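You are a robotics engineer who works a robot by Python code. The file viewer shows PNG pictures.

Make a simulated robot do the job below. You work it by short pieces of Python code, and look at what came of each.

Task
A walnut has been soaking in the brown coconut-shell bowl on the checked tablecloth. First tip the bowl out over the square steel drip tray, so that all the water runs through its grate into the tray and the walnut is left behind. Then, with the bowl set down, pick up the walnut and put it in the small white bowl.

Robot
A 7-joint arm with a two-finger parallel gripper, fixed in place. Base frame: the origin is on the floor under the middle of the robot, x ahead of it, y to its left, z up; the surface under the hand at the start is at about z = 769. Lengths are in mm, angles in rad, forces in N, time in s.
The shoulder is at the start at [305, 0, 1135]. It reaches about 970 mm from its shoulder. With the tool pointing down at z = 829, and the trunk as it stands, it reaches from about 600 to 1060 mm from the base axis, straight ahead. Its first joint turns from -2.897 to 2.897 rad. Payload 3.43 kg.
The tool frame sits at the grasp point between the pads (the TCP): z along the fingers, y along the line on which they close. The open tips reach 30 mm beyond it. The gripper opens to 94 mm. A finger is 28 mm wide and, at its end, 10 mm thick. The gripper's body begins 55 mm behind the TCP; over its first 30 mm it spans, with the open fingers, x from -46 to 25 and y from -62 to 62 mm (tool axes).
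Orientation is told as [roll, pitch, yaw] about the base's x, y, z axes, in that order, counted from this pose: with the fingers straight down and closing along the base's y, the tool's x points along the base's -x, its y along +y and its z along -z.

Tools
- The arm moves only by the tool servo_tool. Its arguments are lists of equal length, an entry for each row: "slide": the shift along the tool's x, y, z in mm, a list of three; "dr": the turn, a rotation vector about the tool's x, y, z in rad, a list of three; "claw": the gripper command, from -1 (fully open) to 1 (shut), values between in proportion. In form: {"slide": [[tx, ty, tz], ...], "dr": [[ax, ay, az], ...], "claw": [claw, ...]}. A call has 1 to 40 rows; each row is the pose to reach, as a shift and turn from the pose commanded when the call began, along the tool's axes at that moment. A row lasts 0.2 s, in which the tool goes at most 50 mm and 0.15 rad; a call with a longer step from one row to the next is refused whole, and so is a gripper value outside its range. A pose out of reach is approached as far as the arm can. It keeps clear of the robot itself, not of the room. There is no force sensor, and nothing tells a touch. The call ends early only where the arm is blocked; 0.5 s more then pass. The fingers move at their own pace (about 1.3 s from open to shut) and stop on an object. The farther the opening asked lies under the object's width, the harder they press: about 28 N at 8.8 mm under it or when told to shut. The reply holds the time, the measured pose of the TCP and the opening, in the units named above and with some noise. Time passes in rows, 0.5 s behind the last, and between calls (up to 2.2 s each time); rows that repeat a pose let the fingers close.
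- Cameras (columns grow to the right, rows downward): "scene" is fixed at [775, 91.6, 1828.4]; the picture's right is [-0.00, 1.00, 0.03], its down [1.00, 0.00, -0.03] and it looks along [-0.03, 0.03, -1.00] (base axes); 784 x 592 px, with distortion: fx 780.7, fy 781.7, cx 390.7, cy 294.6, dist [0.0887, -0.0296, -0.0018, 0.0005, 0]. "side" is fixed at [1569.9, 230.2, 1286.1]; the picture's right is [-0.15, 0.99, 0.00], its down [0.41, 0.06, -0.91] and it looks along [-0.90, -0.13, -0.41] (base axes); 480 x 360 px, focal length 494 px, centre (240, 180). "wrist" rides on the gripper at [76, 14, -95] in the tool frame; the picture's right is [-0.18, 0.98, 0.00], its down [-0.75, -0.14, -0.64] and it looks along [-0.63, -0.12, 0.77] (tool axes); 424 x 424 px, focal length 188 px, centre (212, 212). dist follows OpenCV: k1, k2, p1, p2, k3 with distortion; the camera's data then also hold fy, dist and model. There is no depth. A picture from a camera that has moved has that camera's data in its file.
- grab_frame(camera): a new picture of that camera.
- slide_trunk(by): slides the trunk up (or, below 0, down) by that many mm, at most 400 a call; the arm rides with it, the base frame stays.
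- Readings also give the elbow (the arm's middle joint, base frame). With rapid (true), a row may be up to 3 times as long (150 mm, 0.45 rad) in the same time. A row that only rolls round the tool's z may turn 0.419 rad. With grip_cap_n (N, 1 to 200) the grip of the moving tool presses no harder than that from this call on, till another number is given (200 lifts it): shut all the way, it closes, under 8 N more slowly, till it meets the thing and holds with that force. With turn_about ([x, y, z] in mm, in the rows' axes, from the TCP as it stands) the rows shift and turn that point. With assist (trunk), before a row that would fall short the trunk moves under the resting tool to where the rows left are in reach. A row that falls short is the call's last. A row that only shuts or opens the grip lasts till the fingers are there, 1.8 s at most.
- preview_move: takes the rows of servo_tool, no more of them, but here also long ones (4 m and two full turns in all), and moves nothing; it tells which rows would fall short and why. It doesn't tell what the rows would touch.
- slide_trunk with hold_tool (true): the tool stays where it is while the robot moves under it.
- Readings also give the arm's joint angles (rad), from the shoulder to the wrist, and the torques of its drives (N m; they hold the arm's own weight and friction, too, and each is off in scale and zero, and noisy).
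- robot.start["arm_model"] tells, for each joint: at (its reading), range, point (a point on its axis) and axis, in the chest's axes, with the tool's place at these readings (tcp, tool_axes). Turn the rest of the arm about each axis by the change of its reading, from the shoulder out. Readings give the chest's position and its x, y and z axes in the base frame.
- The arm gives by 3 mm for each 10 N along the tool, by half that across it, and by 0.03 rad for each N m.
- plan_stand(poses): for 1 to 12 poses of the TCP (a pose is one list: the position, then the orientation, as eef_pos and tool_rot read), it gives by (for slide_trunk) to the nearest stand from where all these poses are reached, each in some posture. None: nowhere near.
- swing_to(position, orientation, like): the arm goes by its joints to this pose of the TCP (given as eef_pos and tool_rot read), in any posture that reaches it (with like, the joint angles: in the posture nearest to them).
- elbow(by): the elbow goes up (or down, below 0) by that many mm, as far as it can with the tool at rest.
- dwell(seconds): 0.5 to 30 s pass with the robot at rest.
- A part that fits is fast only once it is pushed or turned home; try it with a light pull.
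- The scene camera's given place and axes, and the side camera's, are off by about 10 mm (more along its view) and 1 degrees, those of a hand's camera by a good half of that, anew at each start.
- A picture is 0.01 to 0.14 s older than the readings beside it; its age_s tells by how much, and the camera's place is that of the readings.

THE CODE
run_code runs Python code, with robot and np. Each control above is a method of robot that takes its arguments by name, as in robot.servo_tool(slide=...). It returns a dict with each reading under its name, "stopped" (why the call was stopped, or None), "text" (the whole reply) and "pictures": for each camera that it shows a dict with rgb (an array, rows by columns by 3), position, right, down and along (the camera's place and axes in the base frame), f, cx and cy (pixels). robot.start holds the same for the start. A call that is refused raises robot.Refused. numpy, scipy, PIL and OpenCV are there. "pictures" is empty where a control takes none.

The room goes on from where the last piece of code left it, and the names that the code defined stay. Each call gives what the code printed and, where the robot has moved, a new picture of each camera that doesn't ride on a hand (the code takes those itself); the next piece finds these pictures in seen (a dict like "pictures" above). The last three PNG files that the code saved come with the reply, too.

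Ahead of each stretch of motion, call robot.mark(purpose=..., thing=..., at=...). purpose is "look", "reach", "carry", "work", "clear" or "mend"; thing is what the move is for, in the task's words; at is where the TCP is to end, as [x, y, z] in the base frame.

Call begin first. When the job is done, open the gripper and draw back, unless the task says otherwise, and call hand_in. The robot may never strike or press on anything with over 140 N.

Request:
begin()

```text
The code runs in /workdir/runs/start0.
t: 0.0
eef_pos: [696.2, -17.9, 1144.3]
tool_rot: [0.001, 0.002, 0.0]
width: 93.8
joint angles: [0.96, 1.648, -1.0, 2.105, 1.955, -2.011, 1.253]
joint torques: [0.44, 18.05, 7.47, -1.71, 0.06, -0.19, -0.14]
elbow: [560.3, -310.5, 1186.4]
trunk travel left (down, up): [-250.0, 240.0]
chest position: [306.3, -0.3, 1134.0]
chest axes: [[1.0, 0.0004, -0.0015], [-0.0004, 1.0, 0.0003], [0.0015, -0.0003, 1.0]]
at 0 s; pictures: scene, side
```

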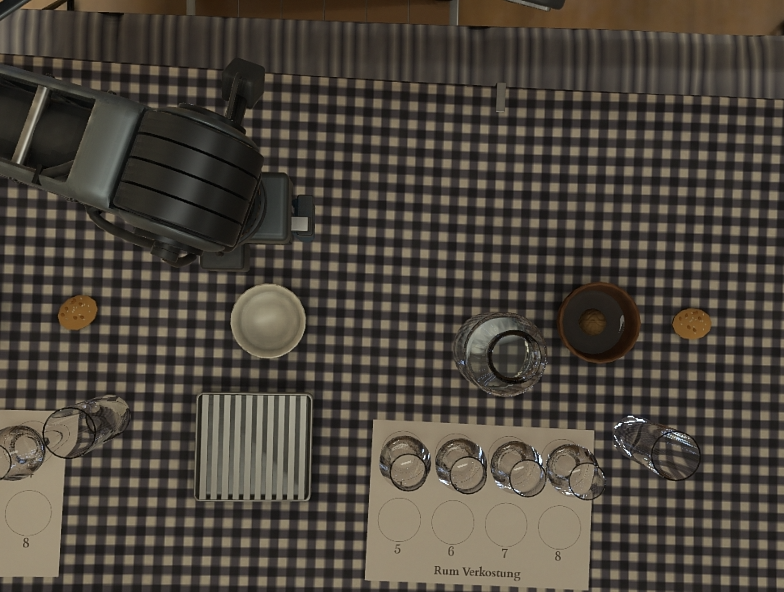

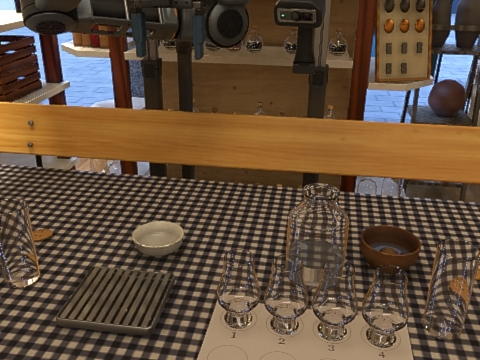

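```python
import numpy as np, cv2, json
from PIL import Image
S=robot.start
for k,v in S.items():
    if k!='pictures': print(k, v)
for c,p in S['pictures'].items():
    print(c,{k:(v if k!='rgb' else v.shape) for k,v in p.items()})
def crop(p,x0,y0,x1,y1,s,name):
    im=Image.fromarray(p['rgb'][y0:y1,x0:x1]).resize(((x1-x0)*s,(y1-y0)*s),Image.BICUBIC); im.save(name)
sc=S['pictures']['scene']; sd=S['pictures']['side']
crop(sc,440,250,730,420,4,'a.png')
crop(sc,170,260,340,520,4,'b.png')
crop(sd,0,0,480,360,3,'c.png')
```

```text
stopped None
text t: 0.0
eef_pos: [696.2, -17.9, 1144.3]
tool_rot: [0.001, 0.002, 0.0]
width: 93.8
joint angles: [0.96, 1.648, -1.0, 2.105, 1.955, -2.011, 1.253]
joint torques: [0.44, 18.05, 7.47, -1.71, 0.06, -0.19, -0.14]
elbow: [560.3, -310.5, 1186.4]
trunk travel left (down, up): [-250.0, 240.0]
chest position: [306.3, -0.3, 1134.0]
chest axes: [[1.0, 0.0004, -0.0015], [-0.0004, 1.0, 0.0003], [0.0015, -0.0003, 1.0]]
t 0.0
eef_pos [696.2, -17.9, 1144.3]
tool_rot [0.001, 0.002, 0.0]
width 93.8
joint angles [0.96, 1.648, -1.0, 2.105, 1.955, -2.011, 1.253]
joint torques [0.44, 18.05, 7.47, -1.71, 0.06, -0.19, -0.14]
elbow [560.3, -310.5, 1186.4]
trunk travel left (down, up) [-250.0, 240.0]
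chest position [306.3, -0.3, 1134.0]
chest axes [[1.0, 0.0004, -0.0015], [-0.0004, 1.0, 0.0003], [0.0015, -0.0003, 1.0]]
arm_model {'at': [0.96045, 1.64689, -0.9999, 2.10434, 1.95512, -2.00992, 1.2528], 'range': [[-2.86234, 2.86234], [-1.46608, 2.16421], [-2.56563, 2.56563], [0.03491, 2.56563], [-2.86234, 2.86234], [-2.00713, 2.00713], [-3.00197, 3.00197]], 'point': [[-1.9, 0.4, 101.3], [-1.7, 0.3, 1.3], [67.3, -98.4, 10.6], [254.4, -308.6, 53.5], [319.1, -227.5, 115.4], [387.6, -18.6, 218.8], [387.7, -18.7, 148.8]], 'axis': [[0.0015, -0.0003, -1.0], [-0.8194, -0.5732, -0.0011], [0.5714, -0.817, 0.0772], [-0.4808, -0.2571, 0.8383], [0.282, 0.8599, 0.4255], [0.9499, -0.3124, 0.0018], [0.0018, -0.0003, -1.0]], 'slides': [False, False, False, False, False, False, False], 'tcp': [387.9, -18.7, 13.8], 'tool_axes': [[-1.0, -0.0002, -0.0018], [-0.0002, 1.0, -0.0003], [0.0018, -0.0003, -1.0]]}
scene {'position': array([ 775. ,   91.6, 1828.4]), 'right': array([-4.000e-04,  9.995e-01,  3.130e-02]), 'down': array([ 0.9997,  0.0012, -0.0263]), 'along': array([-0.0263,  0.0313, -0.9992]), 'f': 780.7, 'cx': 390.7, 'cy': 294.6, 'fy': 781.7, 'dist': array([ 0.0887, -0.0296, -0.0018,  0.0005,  0.    ]), 'model': 'radial', 'age_s': 0.013, 'rgb': (592, 784, 3)}
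wrist {'position': array([ 620.1,   -6.4, 1240.8]), 'right': array([1.826e-01, 9.832e-01, 5.000e-04]), 'down': array([ 0.7549, -0.1404,  0.6406]), 'along': array([ 0.6299, -0.1165, -0.7679]), 'f': 187.7, 'cx': 212.0, 'cy': 212.0, 'age_s': 0.041, 'rgb': (424, 424, 3)}
side {'position': array([1569.9,  230.2, 1286.1]), 'right': array([-0.1452,  0.9894,  0.    ]), 'down': array([ 0.4097,  0.0601, -0.9103]), 'along': array([-0.9006, -0.1321, -0.414 ]), 'f': 494.5, 'cx': 240.0, 'cy': 180.0, 'age_s': 0.031, 'rgb': (360, 480, 3)}
at 0 s; pictures: a.png, b.png, c.png
```

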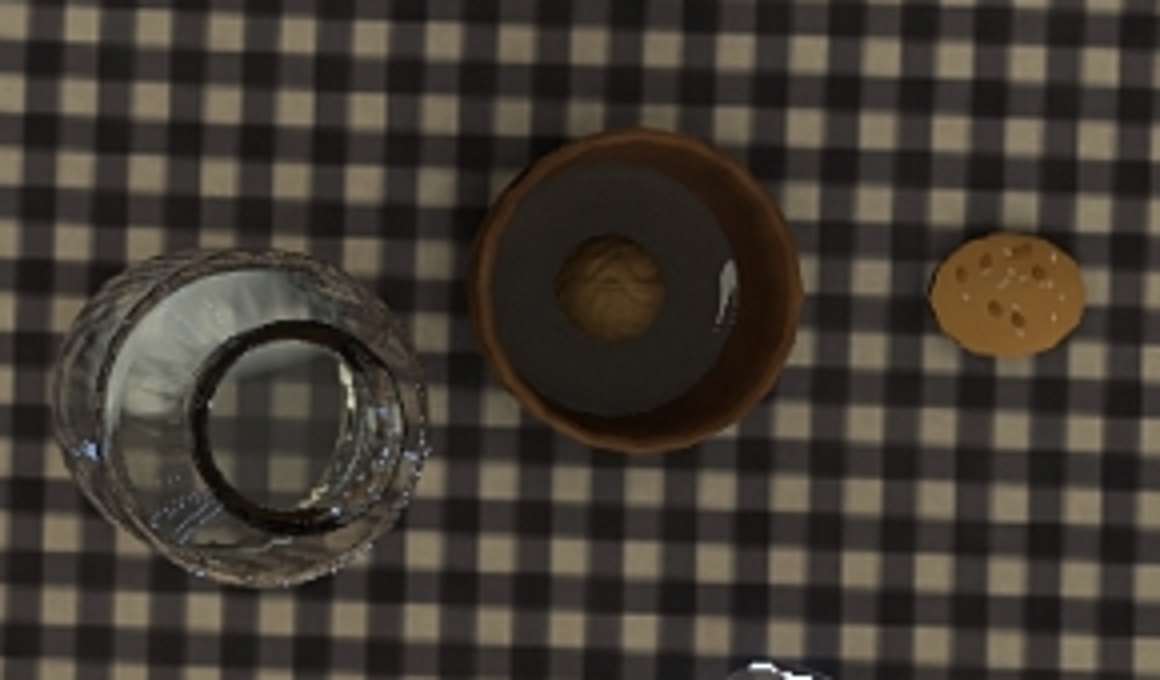

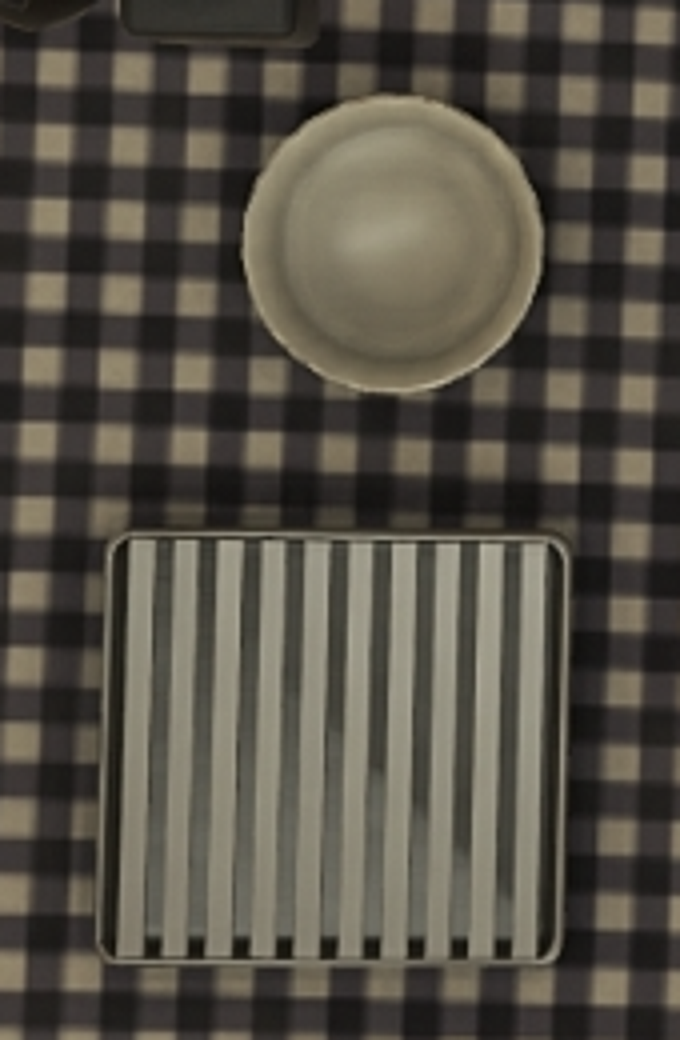

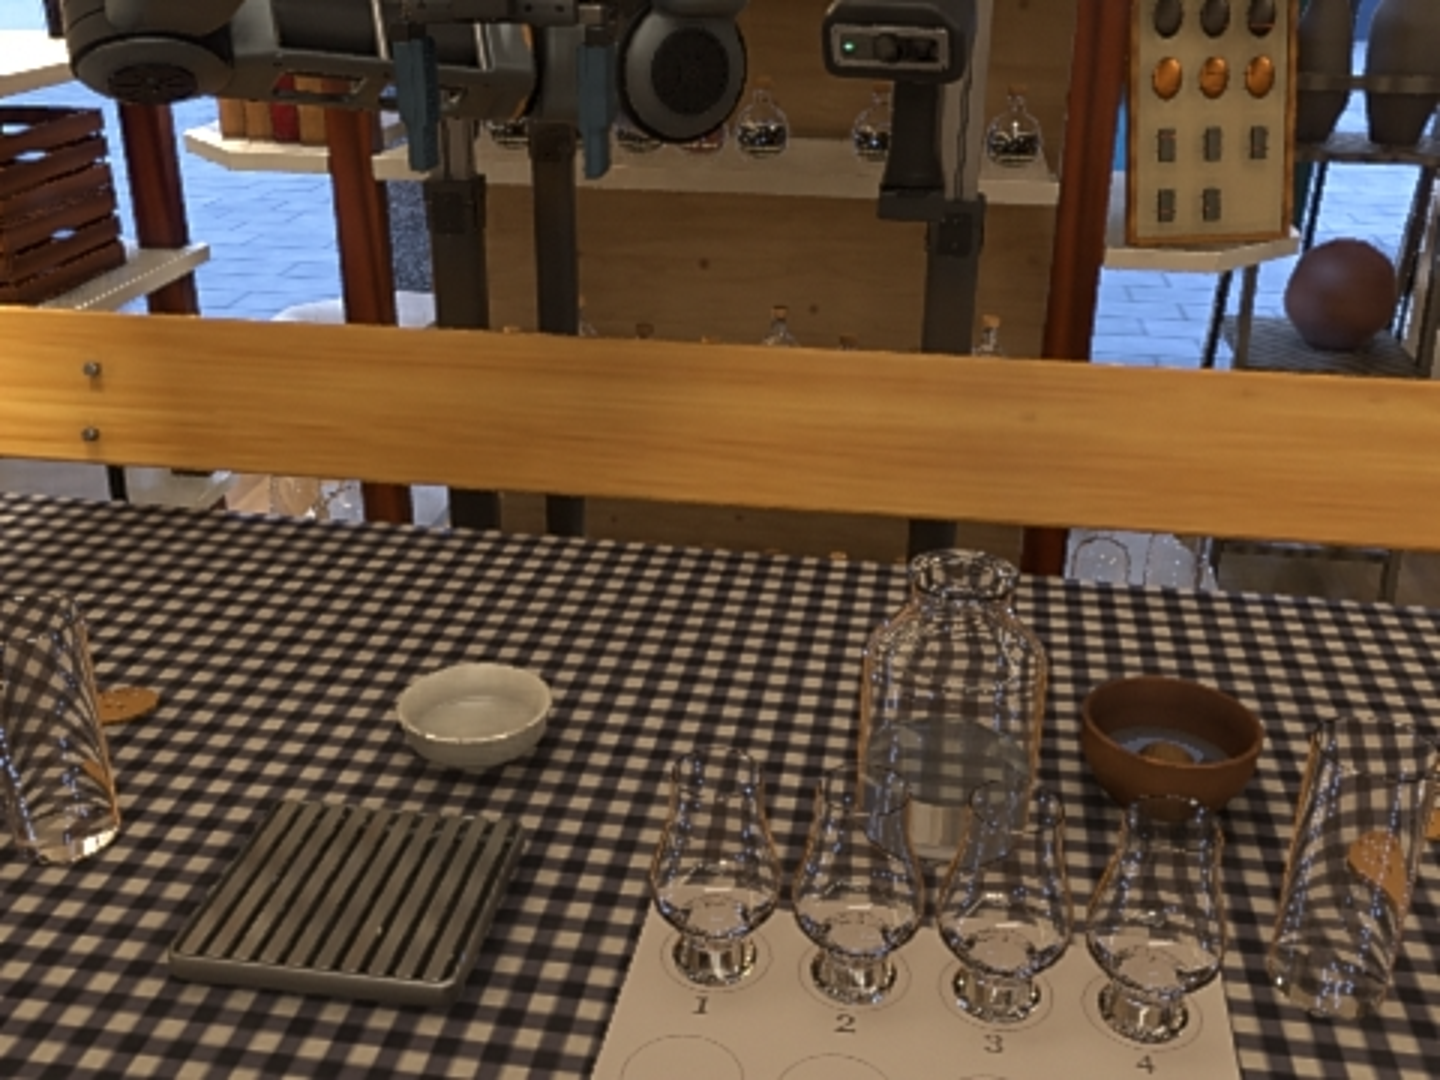

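```python
wr=S['pictures']['wrist']
crop(wr,0,0,424,424,3,'a.png')
def ray(p,u,v):
    f=p['f']; fy=p.get('fy',f)
    if 'dist' in p and p['dist'] is not None:
        K=np.array([[f,0,p['cx']],[0,fy,p['cy']],[0,0,1.]])
        x,y=cv2.undistortPoints(np.array([[[u,v]]],float),K,np.array(p['dist'],float))[0,0]
    else: x,y=(u-p['cx'])/f,(v-p['cy'])/fy
    d=x*np.array(p['right'])+y*np.array(p['down'])+np.array(p['along'])
    return np.array(p['position'],float),d/np.linalg.norm(d)
def onz(p,u,v,z):
    o,d=ray(p,u,v); return o+d*(z-o[2])/d[2]
def proj(p,P):
    P=np.atleast_2d(np.array(P,float))-p['position']
    R=np.array([p['right'],p['down'],p['along']])
    Q=P@R.T
    x,y=Q[:,0]/Q[:,2],Q[:,1]/Q[:,2]
    if 'dist' in p and p['dist'] is not None:
        k1,k2,p1,p2,k3=p['dist']; r2=x*x+y*y; c=1+k1*r2+k2*r2*r2+k3*r2**3
        x,y=x*c+2*p1*x*y+p2*(r2+2*x*x), y*c+p1*(r2+2*y*y)+2*p2*x*y
    return np.c_[p['f']*x+p['cx'],p.get('fy',p['f'])*y+p['cy']]
def tri(obs):
    A=np.zeros((3,3));b=np.zeros(3)
    rs=[ray(*o) for o in obs]
    for o,d in rs:
        M=np.eye(3)-np.outer(d,d);A+=M;b+=M@o
    P=np.linalg.solve(A,b)
    return P,[float(np.linalg.norm(np.cross(P-o,d))) for o,d in rs]
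np.set_printoptions(precision=1,suppress=True)
print('brown rim',tri([(sc,440+637/4,250+290/4),(sd,1173/3,721/3)]))
print('white rim',tri([(sc,170+393/4,260+244/4),(sd,474/3,701/3)]))
print('carafe top',tri([(sc,440+295/4,250+427/4),(sd,964/3,572/3)]))
print('tray c1',tri([(sc,170+100/4,260+962/4),(sd,168/3,955/3)]))
print('tray c2',tri([(sc,170+562/4,260+962/4),(sd,455/3,990/3)]))
print('tray c3',tri([(sc,170+572/4,260+535/4),(sd,526/3,820/3)]))
print('tray c4',tri([(sc,170+108/4,260+533/4),(sd,277/3,799/3)]))
print('cookie',tri([(sc,78,313),(sd,125/3,704/3)]))
print('walnut top',tri([(sc,440+610/4,250+287/4),(sd,1167/3,752/3)]))
crop(sc,0,0,784,200,2,'b.png')
crop(sd,340,200,440,290,10,'c.png')
```

```text
brown rim (array([784.2, 388.5, 825.9]), [2.74909016337506, 2.7490901633749933])
white rim (array([783.6, -39.7, 801.6]), [3.5976527334914397, 3.597652733491469])
carafe top (array([822.7, 258.6, 932.7]), [2.4043377067631377, 2.404337706763182])
tray c1 (array([1017.8, -133.1,  781.8]), [1.1833144197972072, 1.1833144197969865])
tray c2 (array([1019.9,   17.8,  780.3]), [0.5823973254081154, 0.5823973254081047])
tray c3 (array([879.9,  18.4, 783.8]), [2.726387743695735, 2.7263877436957222])
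tray c4 (array([ 878.8, -133.7,  782.2]), [2.6533452335480363, 2.6533452335479812])
cookie (array([ 772.9, -290.2,  771.4]), [1.6513241364356943, 1.6513241364355484])
walnut top (array([783.5, 387.2, 803.6]), [2.006542998225461, 2.006542998225514])
at 0 s; pictures: a.png, b.png, c.png
```

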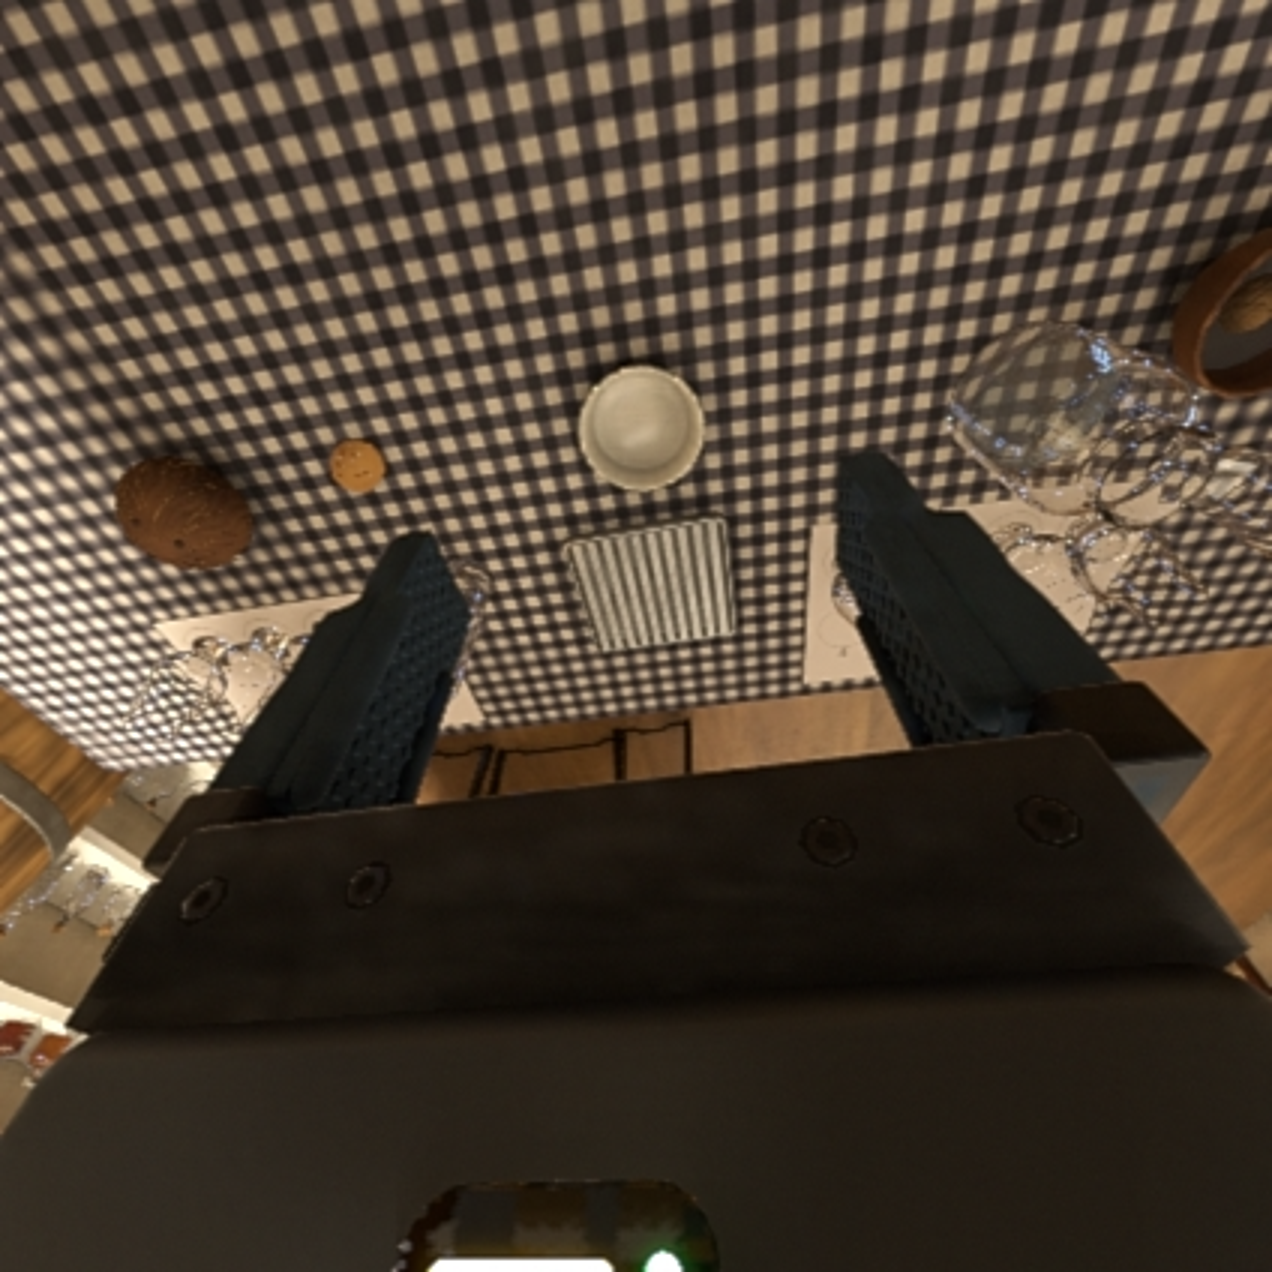

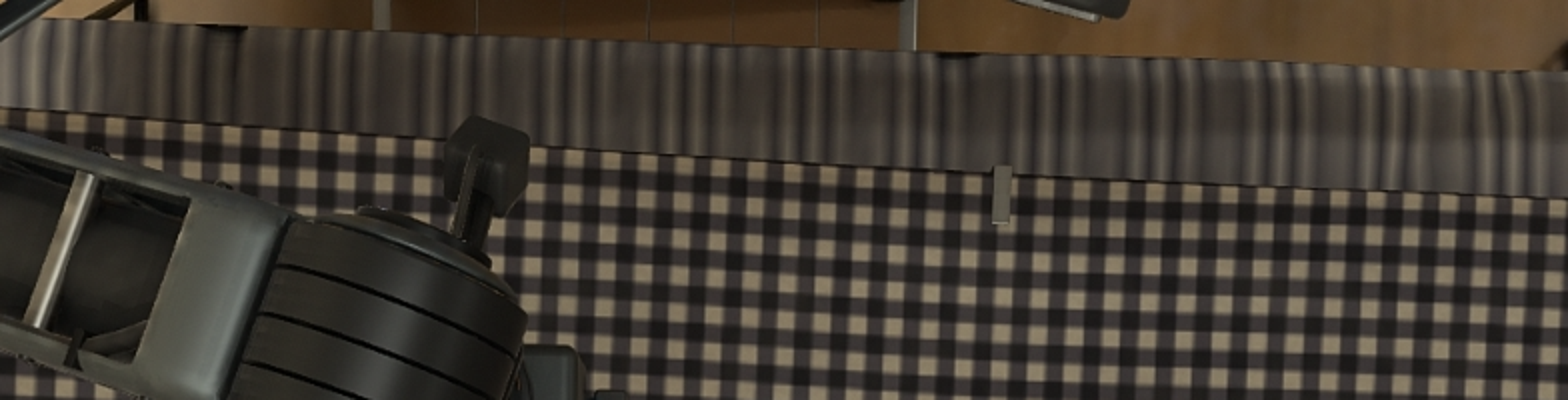

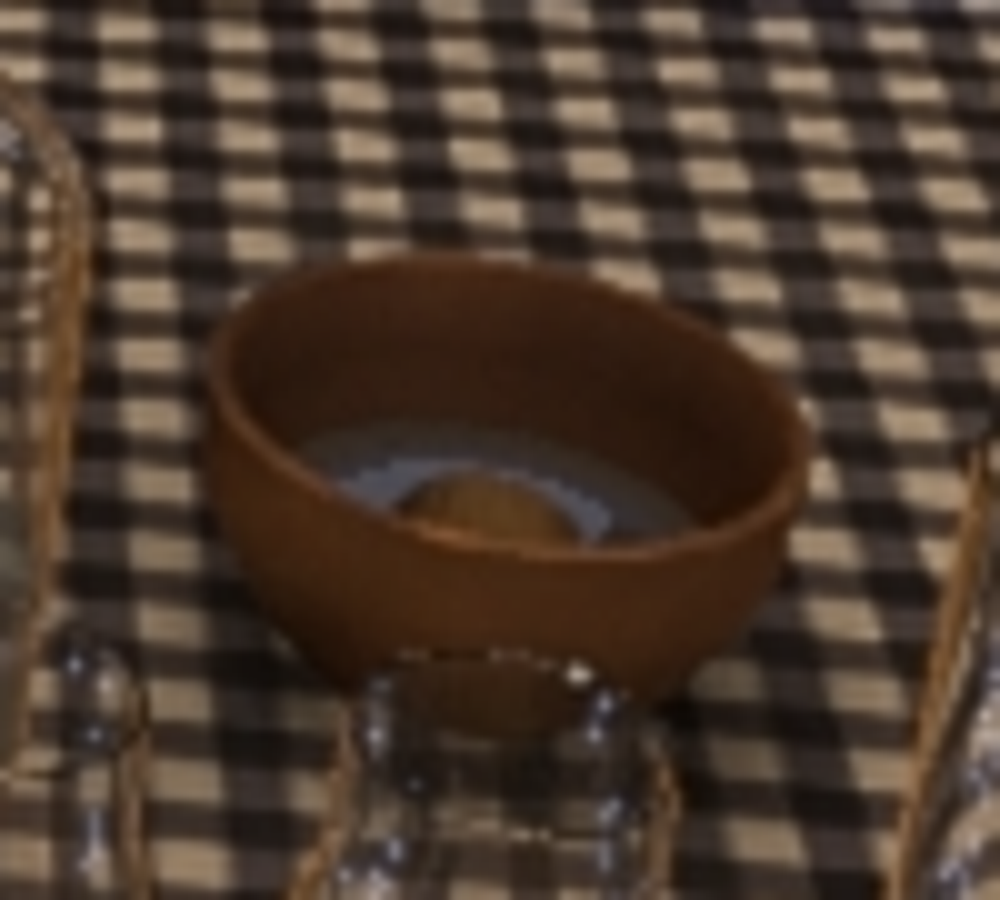

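```python
def rectify(p,z,x0,x1,y0,y1,s=1.0):
    xs=np.arange(x0,x1,1/s); ys=np.arange(y0,y1,1/s)
    X,Y=np.meshgrid(xs,ys,indexing='ij')
    P=np.c_[X.ravel(),Y.ravel(),np.full(X.size,z)]
    uv=proj(p,P).astype(np.float32)
    dep=(P-p['position'])@p['along']; uv[dep<1]=-100
    return cv2.remap(p['rgb'],uv[:,0].reshape(X.shape),uv[:,1].reshape(X.shape),cv2.INTER_CUBIC)
for n,p in zip('abc',[sc,sd,wr]):
    Image.fromarray(rectify(p,769,420,1200,-500,600,1.2)).save(n+'.png')
```

```text
at 0 s; pictures: a.png, b.png, c.png
```

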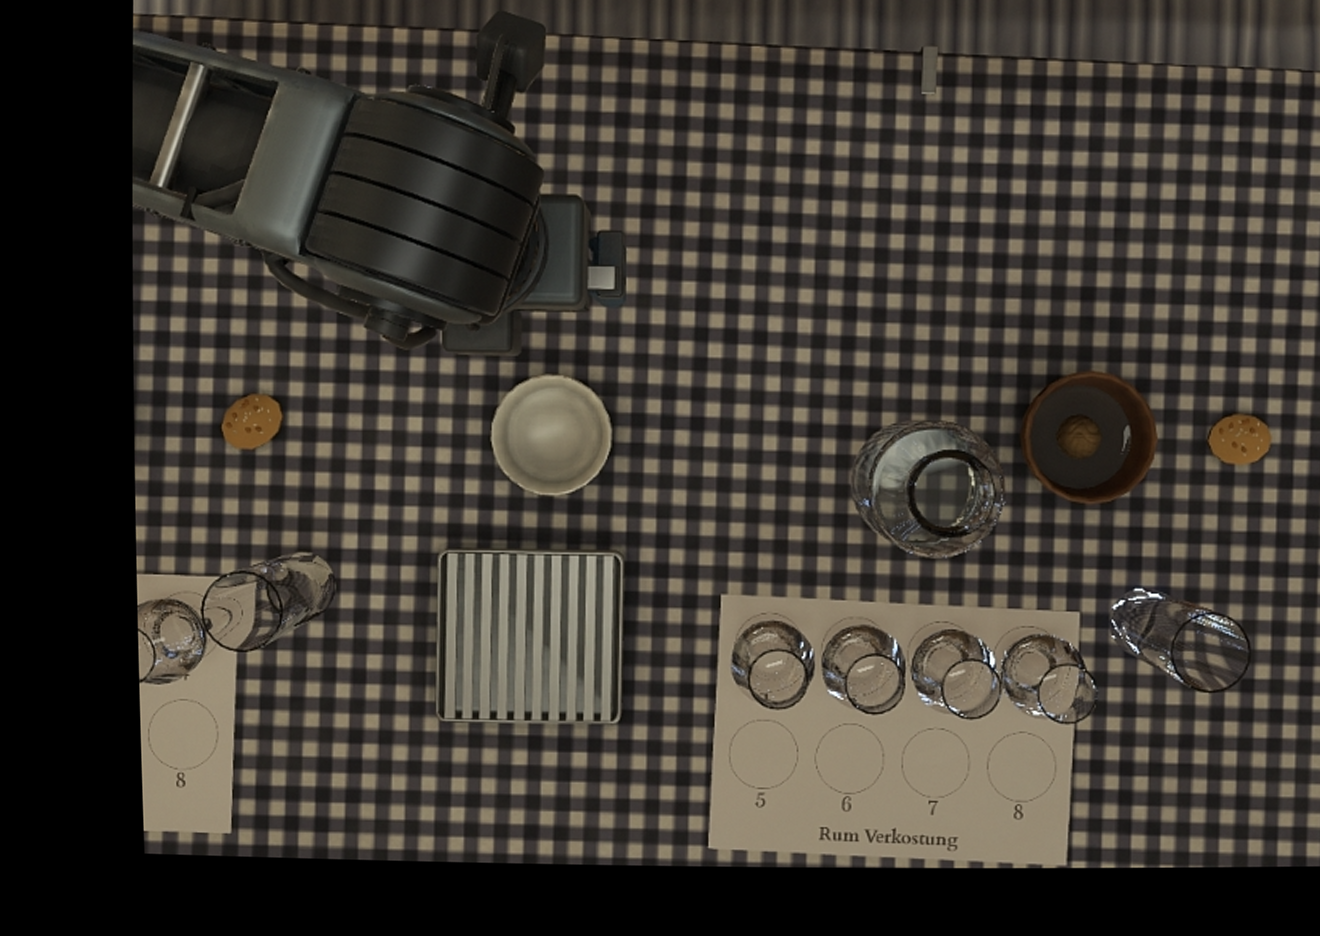

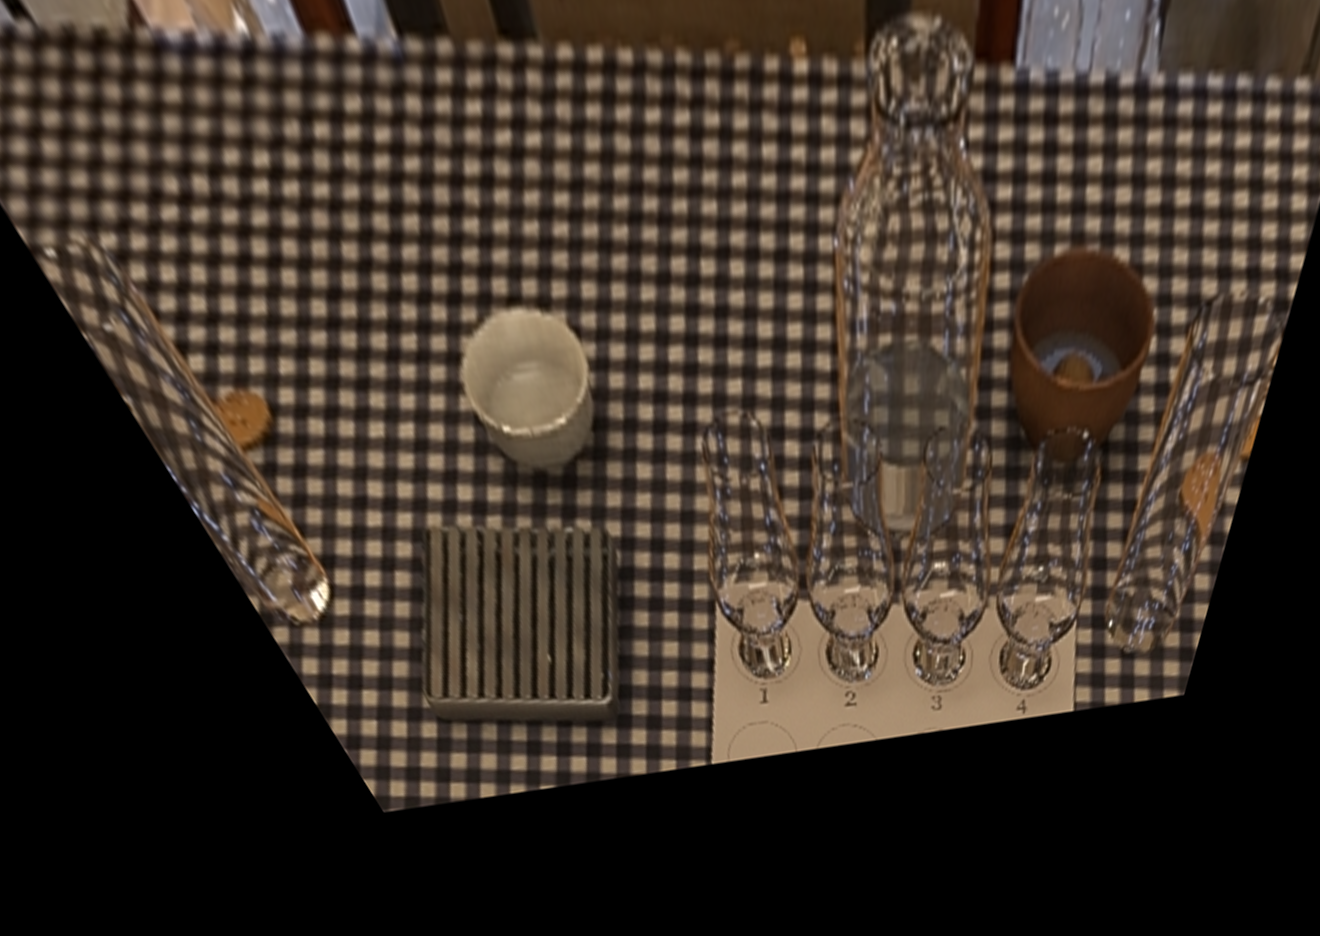

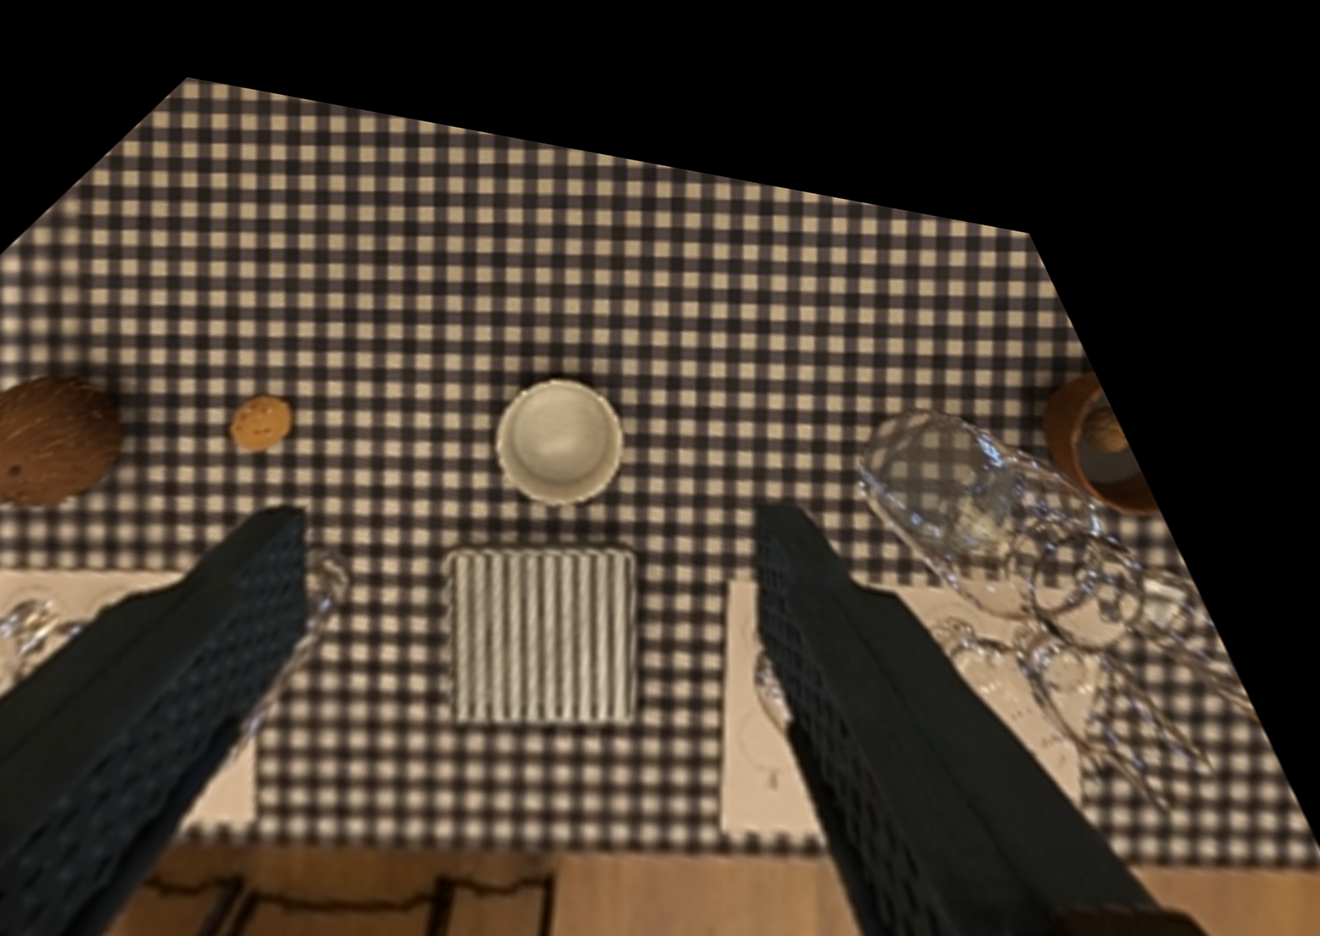

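```python
from scipy import ndimage as ndi
from scipy.optimize import least_squares
from scipy.spatial.transform import Rotation as Rot
from scipy.spatial import cKDTree
def avg(cam,n=6):
    ps=[robot.grab_frame(camera=cam)['pictures'][cam] for _ in range(n)]
    p=dict(ps[-1]); p['rgb']=np.mean([q['rgb'].astype(float) for q in ps],0).round().astype(np.uint8)
    for k in ['position','right','down','along']: p[k]=np.mean([q[k] for q in ps],0)
    return p
def detect(p,box=(430,1130,-500,600),thr=0.80):
    x0,x1,y0,y1=box
    im=rectify(p,769,x0,x1,y0,y1,1.0).astype(np.float32).mean(2)
    g=np.arange(-18,19); c=np.clip(np.cos(2*np.pi*g/24.6)*1.6,-1,1)
    T=((c[:,None]+1.6)*(c[None,:]+1.6)).astype(np.float32)
    m=cv2.matchTemplate(im,T,cv2.TM_CCOEFF_NORMED)
    mx=(m==ndi.maximum_filter(m,13))&(m>thr)
    out=[]
    for i,j in zip(*np.nonzero(mx)):
        if i<1 or j<1 or i>=m.shape[0]-1 or j>=m.shape[1]-1: continue
        if im[i:i+37,j:j+37].min()<=0: continue
        di=0.5*(m[i-1,j]-m[i+1,j])/(m[i-1,j]-2*m[i,j]+m[i+1,j]); dj=0.5*(m[i,j-1]-m[i,j+1])/(m[i,j-1]-2*m[i,j]+m[i,j+1])
        out.append([x0+i+18+di,y0+j+18+dj,769])
    return np.array(out)
def index(P,seed):
    t=cKDTree(P[:,:2]); i0=t.query(seed)[1]
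    idx={i0:(0,0)}; st=[i0]
    while st:
        i=st.pop(0)
        for a,b in [(1,0),(-1,0),(0,1),(0,-1)]:
            d,j=t.query(P[i,:2]+np.array([a*24.3,b*24.6]))
            if d<4 and j not in idx: idx[j]=(idx[i][0]+a,idx[i][1]+b); st.append(j)
    k=list(idx); return P[k],np.array([idx[i] for i in k],float)
scA,sdA,wrA=avg('scene'),avg('side'),avg('wrist')
G={}
for n,p in [('sc',scA),('sd',sdA),('wr',wrA)]:
    P=detect(p,thr=0.86); Q,I=index(P,[900,80]); G[n]=(Q,I,proj(p,Q))
    H,_=cv2.findHomography(I,Q[:,:2]); r=cv2.perspectiveTransform(I[None],H)[0]-Q[:,:2]
    Hi=np.linalg.inv(H)
    corner={'sc':(721,595),'sd':(716,598),'wr':(730,580)}[n]
    cxy=np.array([[[420+corner[1]/1.2,-500+corner[0]/1.2]]])
    print(n,len(P),len(Q),Q[0],r.std(0).round(2),'paper corner idx',cv2.perspectiveTransform(cxy,Hi).round(2).tolist(), np.round(H[:2,:2],2).tolist())
crop(sdA,45,255,185,345,9,'a.png'); crop(sdA,340,205,440,285,12,'b.png'); crop(scA,545,270,655,375,10,'c.png')
```

```text
sc 552 545 [884.5  88.3 769. ] [0.9 0.8] paper corner idx [[[1.24, 0.57]]] [[24.93, 1.35], [-1.06, 24.72]]
sd 444 366 [911.5  59.2 769. ] [0.6 0.4] paper corner idx [[[0.23, 1.53]]] [[24.59, 1.48], [-0.54, 24.76]]
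wr 429 413 [897.7  69.8 769. ] [0.7 0.3] paper corner idx [[[0.19, 1.59]]] [[24.83, 0.64], [-0.52, 24.45]]
at 0 s; pictures: a.png, b.png, c.png
```

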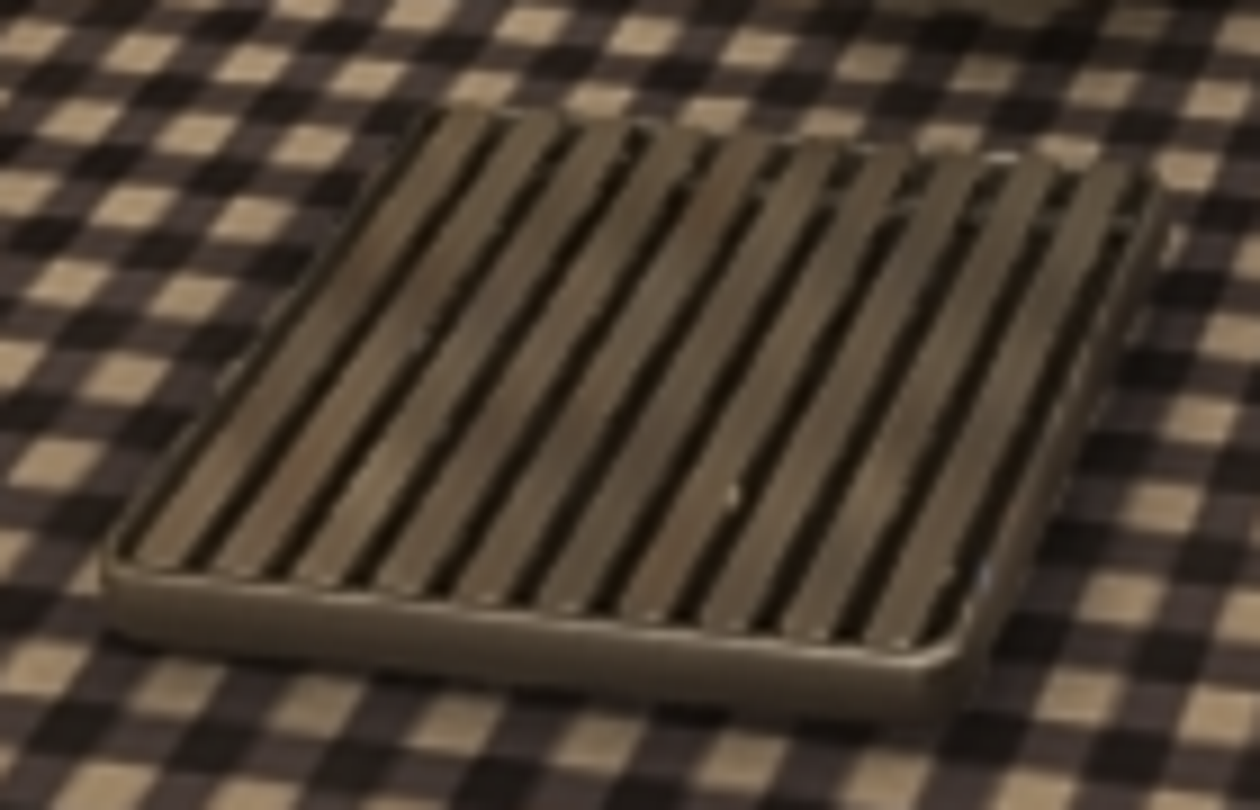

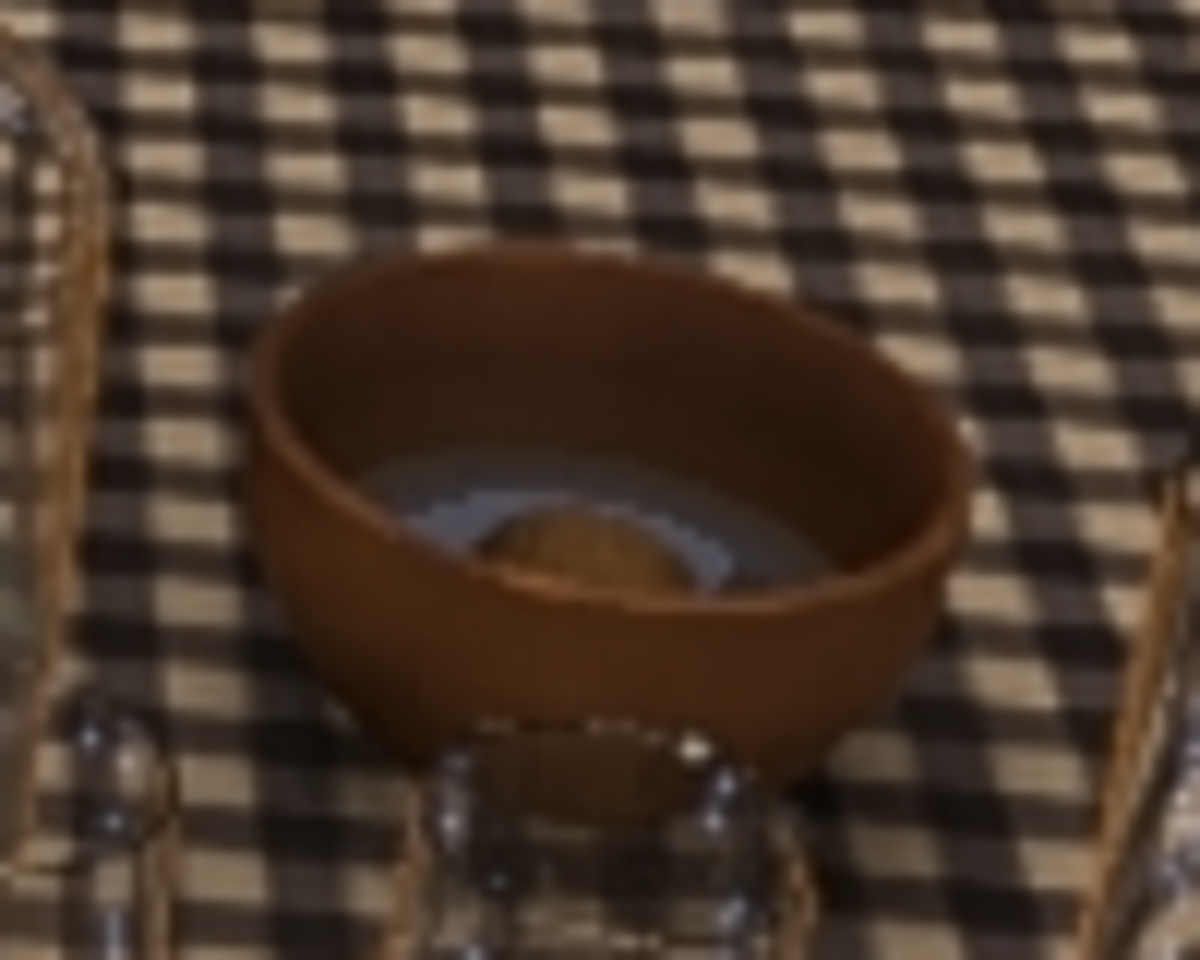

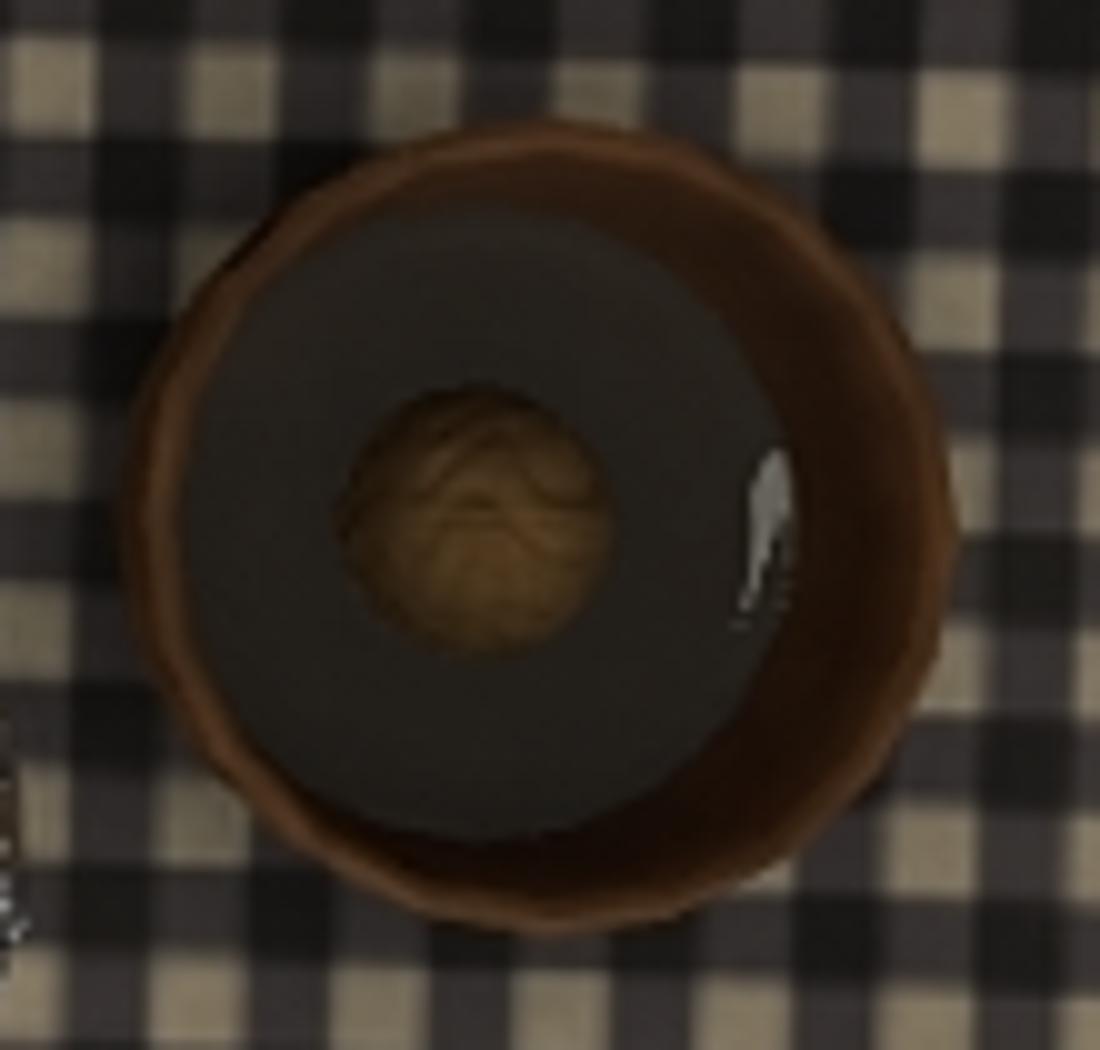

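```python
def toolR(rpy): return Rot.from_euler('xyz',rpy).as_matrix()@np.diag([-1,1,-1.])
def corr(p,x):
    R=np.array([p['right'],p['down'],p['along']]).T
    U,_,Vt=np.linalg.svd(R); R=U@Vt
    R2=R@Rot.from_rotvec(np.array(x[3:6])*1e-3).as_matrix()
    q=dict(p); q['position']=np.array(p['position'])+R@x[:3]; q['right'],q['down'],q['along']=R2.T
    return q
obs=[('sc',scA,G['sc'][1]-[1,-1],G['sc'][2]),('sd',sdA,G['sd'][1],G['sd'][2]),('wr',wrA,G['wr'][1],G['wr'][2])]
off={'sc':0,'sd':6,'wr':12}
NI,NJ=60,60
def gridP(I,x):
    x0,y0,th,px,py,z=x[18:24]
    ri=x[24:24+NI]; rj=x[24+NI:24+NI+NJ]
    a=I[:,0]*px+ri[(I[:,0]+30).astype(int)]; b=I[:,1]*py+rj[(I[:,1]+30).astype(int)]
    c,s=np.cos(th*1e-3),np.sin(th*1e-3)
    return np.c_[x0+c*a-s*b,y0+s*a+c*b,np.full(len(I),z)]
extra=[]
def resid(x):
    r=[]
    for k,(n,p,I,uv) in enumerate(obs):
        q=corr(p,x[off[n]:off[n]+6])
        if n=='wr': 
            e=x[24+NI+NJ+6*k:24+NI+NJ+6*k+6]; q=corr(q,e); 
        r.append(((proj(q,gridP(I,x))-uv)/0.3).ravel())
    for k in range(len(obs)):
        e=x[24+NI+NJ+6*k:24+NI+NJ+6*k+6]; r.append(e[:3]/0.4); r.append(e[3:]/1.5)
    r+= [x[0:3]/[7,7,12],x[3:6]/11,x[6:9]/[7,7,12],x[9:12]/11,x[12:15]/[3.5,3.5,5],x[15:18]/7,[(x[23]-769)/1.0],x[24:24+NI+NJ]/0.8]
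    for f in extra: r.append(f(x))
    return np.concatenate(r)
def solve(xi=None):
    x=np.zeros(24+NI+NJ+6*len(obs)); x[18:24]=[905,65,-30,24.6,24.6,769]
    if xi is not None: x[:len(xi)]=xi[:len(x)]
    s=least_squares(resid,x,loss='soft_l1',f_scale=2.5,x_scale='jac')
    sd_=np.sqrt(np.diag(np.linalg.inv(s.jac.T@s.jac)))
    print('rms',np.sqrt(np.mean(s.fun**2))); print(s.x[:24].reshape(4,6)); print(sd_[:24].reshape(4,6))
    return s.x
np.set_printoptions(precision=2,suppress=True,linewidth=150)
X=solve()
def C(n,p): return corr(p,X[off[n]:off[n]+6])
scC,sdC,wrC=C('sc',scA),C('sd',sdA),C('wr',wrA)
print('brown rim',tri([(scC,545+545/10-.5,270+527/10-.5),(sdC,340+611/12-.5,205+425/12-.5)]))
print('white rim',tri([(scC,170+393/4-.5,260+244/4-.5),(sdC,474/3-.5,701/3-.5),(wrC,641/3-.5,428/3-.5)]))
print('carafe top',tri([(scC,440+295/4-.5,250+427/4-.5),(sdC,964/3-.5,572/3-.5)]))
crop(sdA,0,185,60,300,9,'a.png'); crop(scA,0,380,150,490,7,'b.png')
```

```text
rms 1.252814027455951
[[ -9.7   -6.63   2.78  -7.14  11.85 -19.69]
 [ -0.2   -1.72  -1.44  -0.87   9.8   -9.36]
 [  2.53   1.07   1.19 -15.25  -3.79   1.43]
 [909.77  68.17 -27.41  24.73  24.68 768.97]]
[[3.19 3.42 6.59 0.53 0.48 4.7 ]
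 [4.75 1.87 6.62 0.31 4.28 1.97]
 [3.23 2.78 3.72 1.59 3.28 3.74]
 [3.43 3.13 4.71 0.16 0.16 0.99]]
brown rim (array([779.1 , 394.87, 827.02]), [0.8384058986772628, 0.8384058986774723])
white rim (array([783.76, -33.16, 802.19]), [1.7551764424420642, 1.1162659064329026, 1.9541446869534538])
carafe top (array([818.79, 263.08, 934.15]), [0.5725321787698677, 0.5725321787698835])
at 0 s; pictures: a.png, b.png
```

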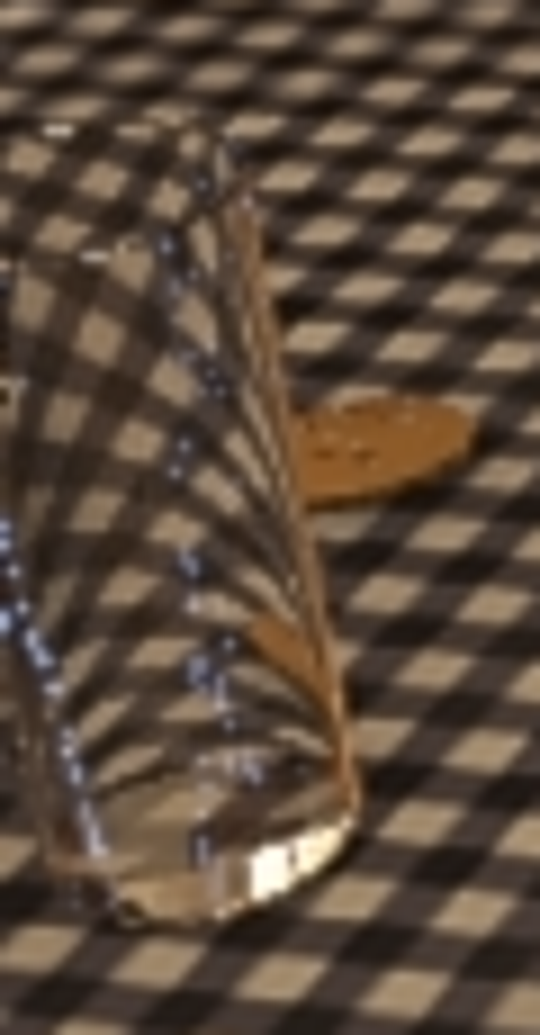

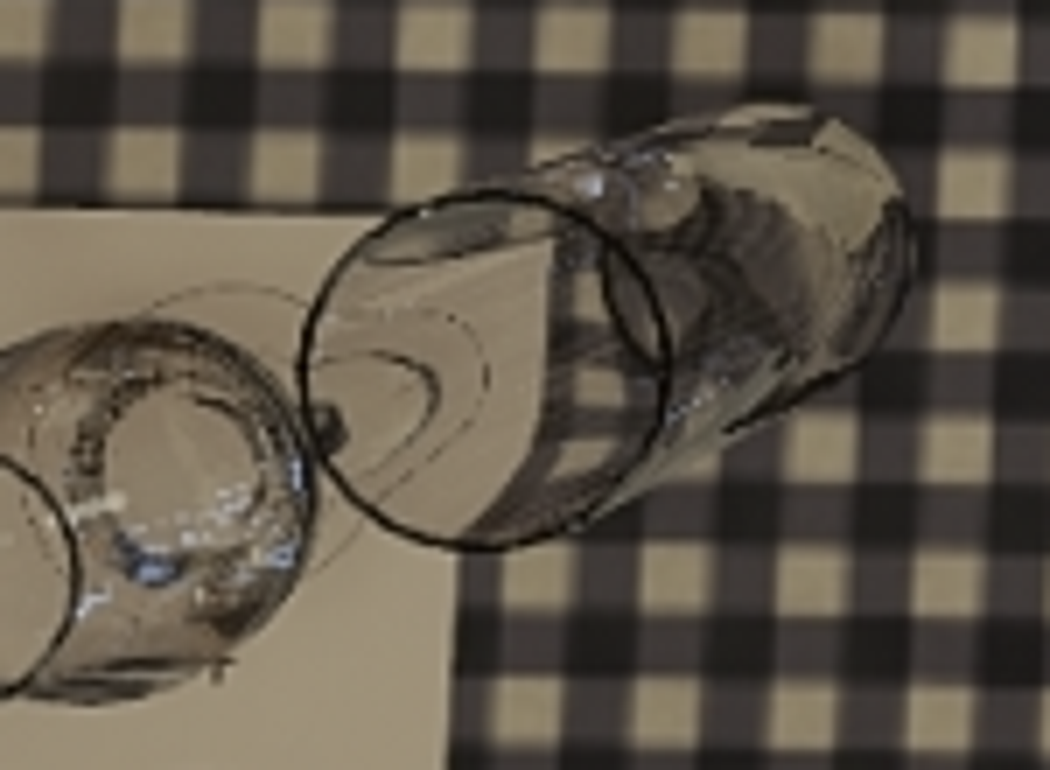

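```python
h=lambda a,s,o:(o[0]+a[0]/s-.5,o[1]+a[1]/s-.5)
print('tall glass L top',tri([(scC,*h((485,370),7,(0,380))),(sdC,*h((85,190),9,(0,185)))]))
print('glencairn1 top',tri([(scC,408,472),(sdC,717/3-.5,766/3-.5)]))
print('tall glass R top',tri([(scC,676,454),(sdC,1380/3,740/3)]))
for a,b,w in [((100,962),(100,575),(600,651)),((562,962),(945,668),(735,635)),((572,535),(1172,172),(725,516)),((108,533),(430,102),(565,542))]:
    print('tray',tri([(scC,*h(a,4,(170,260))),(sdC,*h(b,9,(45,255))),(wrC,*h(w,3,(0,0)))]))
def circ(c,r,z,n=80):
    t=np.linspace(0,2*np.pi,n); return np.c_[c[0]+r*np.cos(t),c[1]+r*np.sin(t),np.full(n,z)]
def overlay(p,box,s,curves,name,gain=1.0):
    x0,y0,x1,y1=box
    im=np.array(Image.fromarray(p['rgb'][y0:y1,x0:x1]).resize(((x1-x0)*s,(y1-y0)*s),Image.BICUBIC))
    im=np.clip(im.astype(float)*gain,0,255).astype(np.uint8)
    cols=[(0,255,0),(255,0,0),(0,200,255),(255,255,0),(255,0,255),(255,255,255)]
    for k,cv in enumerate(curves):
        uv=(proj(p,cv)+.5-[x0,y0])*s
        for u,v in uv:
            if abs(u)<1e4 and abs(v)<1e4: cv2.circle(im,(int(u),int(v)),1,cols[k%6],-1)
    Image.fromarray(im).save(name)
bc=np.array([779.1,394.9])
prof=[(52.5,826),(52,816),(49.5,806),(45,796),(38,786),(27,776),(22,769)]
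cur=[circ(bc,r,z) for r,z in prof]
overlay(sdC,(345,210,435,285),12,cur,'a.png',1.8)
overlay(scC,(545,270,655,375),10,[circ(bc,52.5,826),circ(bc,47.5,826),circ(bc,41.5,795)],'b.png',1.8)
overlay(wrC,(370,60,424,150),10,cur,'c.png',1.8)
```

```text
tall glass L top (array([ 913.77, -239.18,  911.4 ]), [0.6711114849329443, 0.6711114849329226])
glencairn1 top (array([961.54, 147.08, 887.44]), [0.33216773924651344, 0.33216773924649867])
tall glass R top (array([930.19, 459.72, 913.18]), [1.1342572180976698, 1.134257218097555])
tray (array([1020.58, -122.91,  783.53]), [0.6550511530883274, 0.4089122179864899, 1.005661122741492])
tray (array([1021.4 ,   24.99,  785.26]), [1.7175270059611347, 1.0218461569291357, 0.9601369614130129])
tray (array([880.72,  25.74, 784.31]), [0.2530711167119996, 1.024106878284839, 0.8287020040562905])
tray (array([ 881.18, -124.26,  783.88]), [1.2317124470555965, 0.7962663940289646, 1.8114712716433472])
at 0 s; pictures: a.png, b.png, c.png
```

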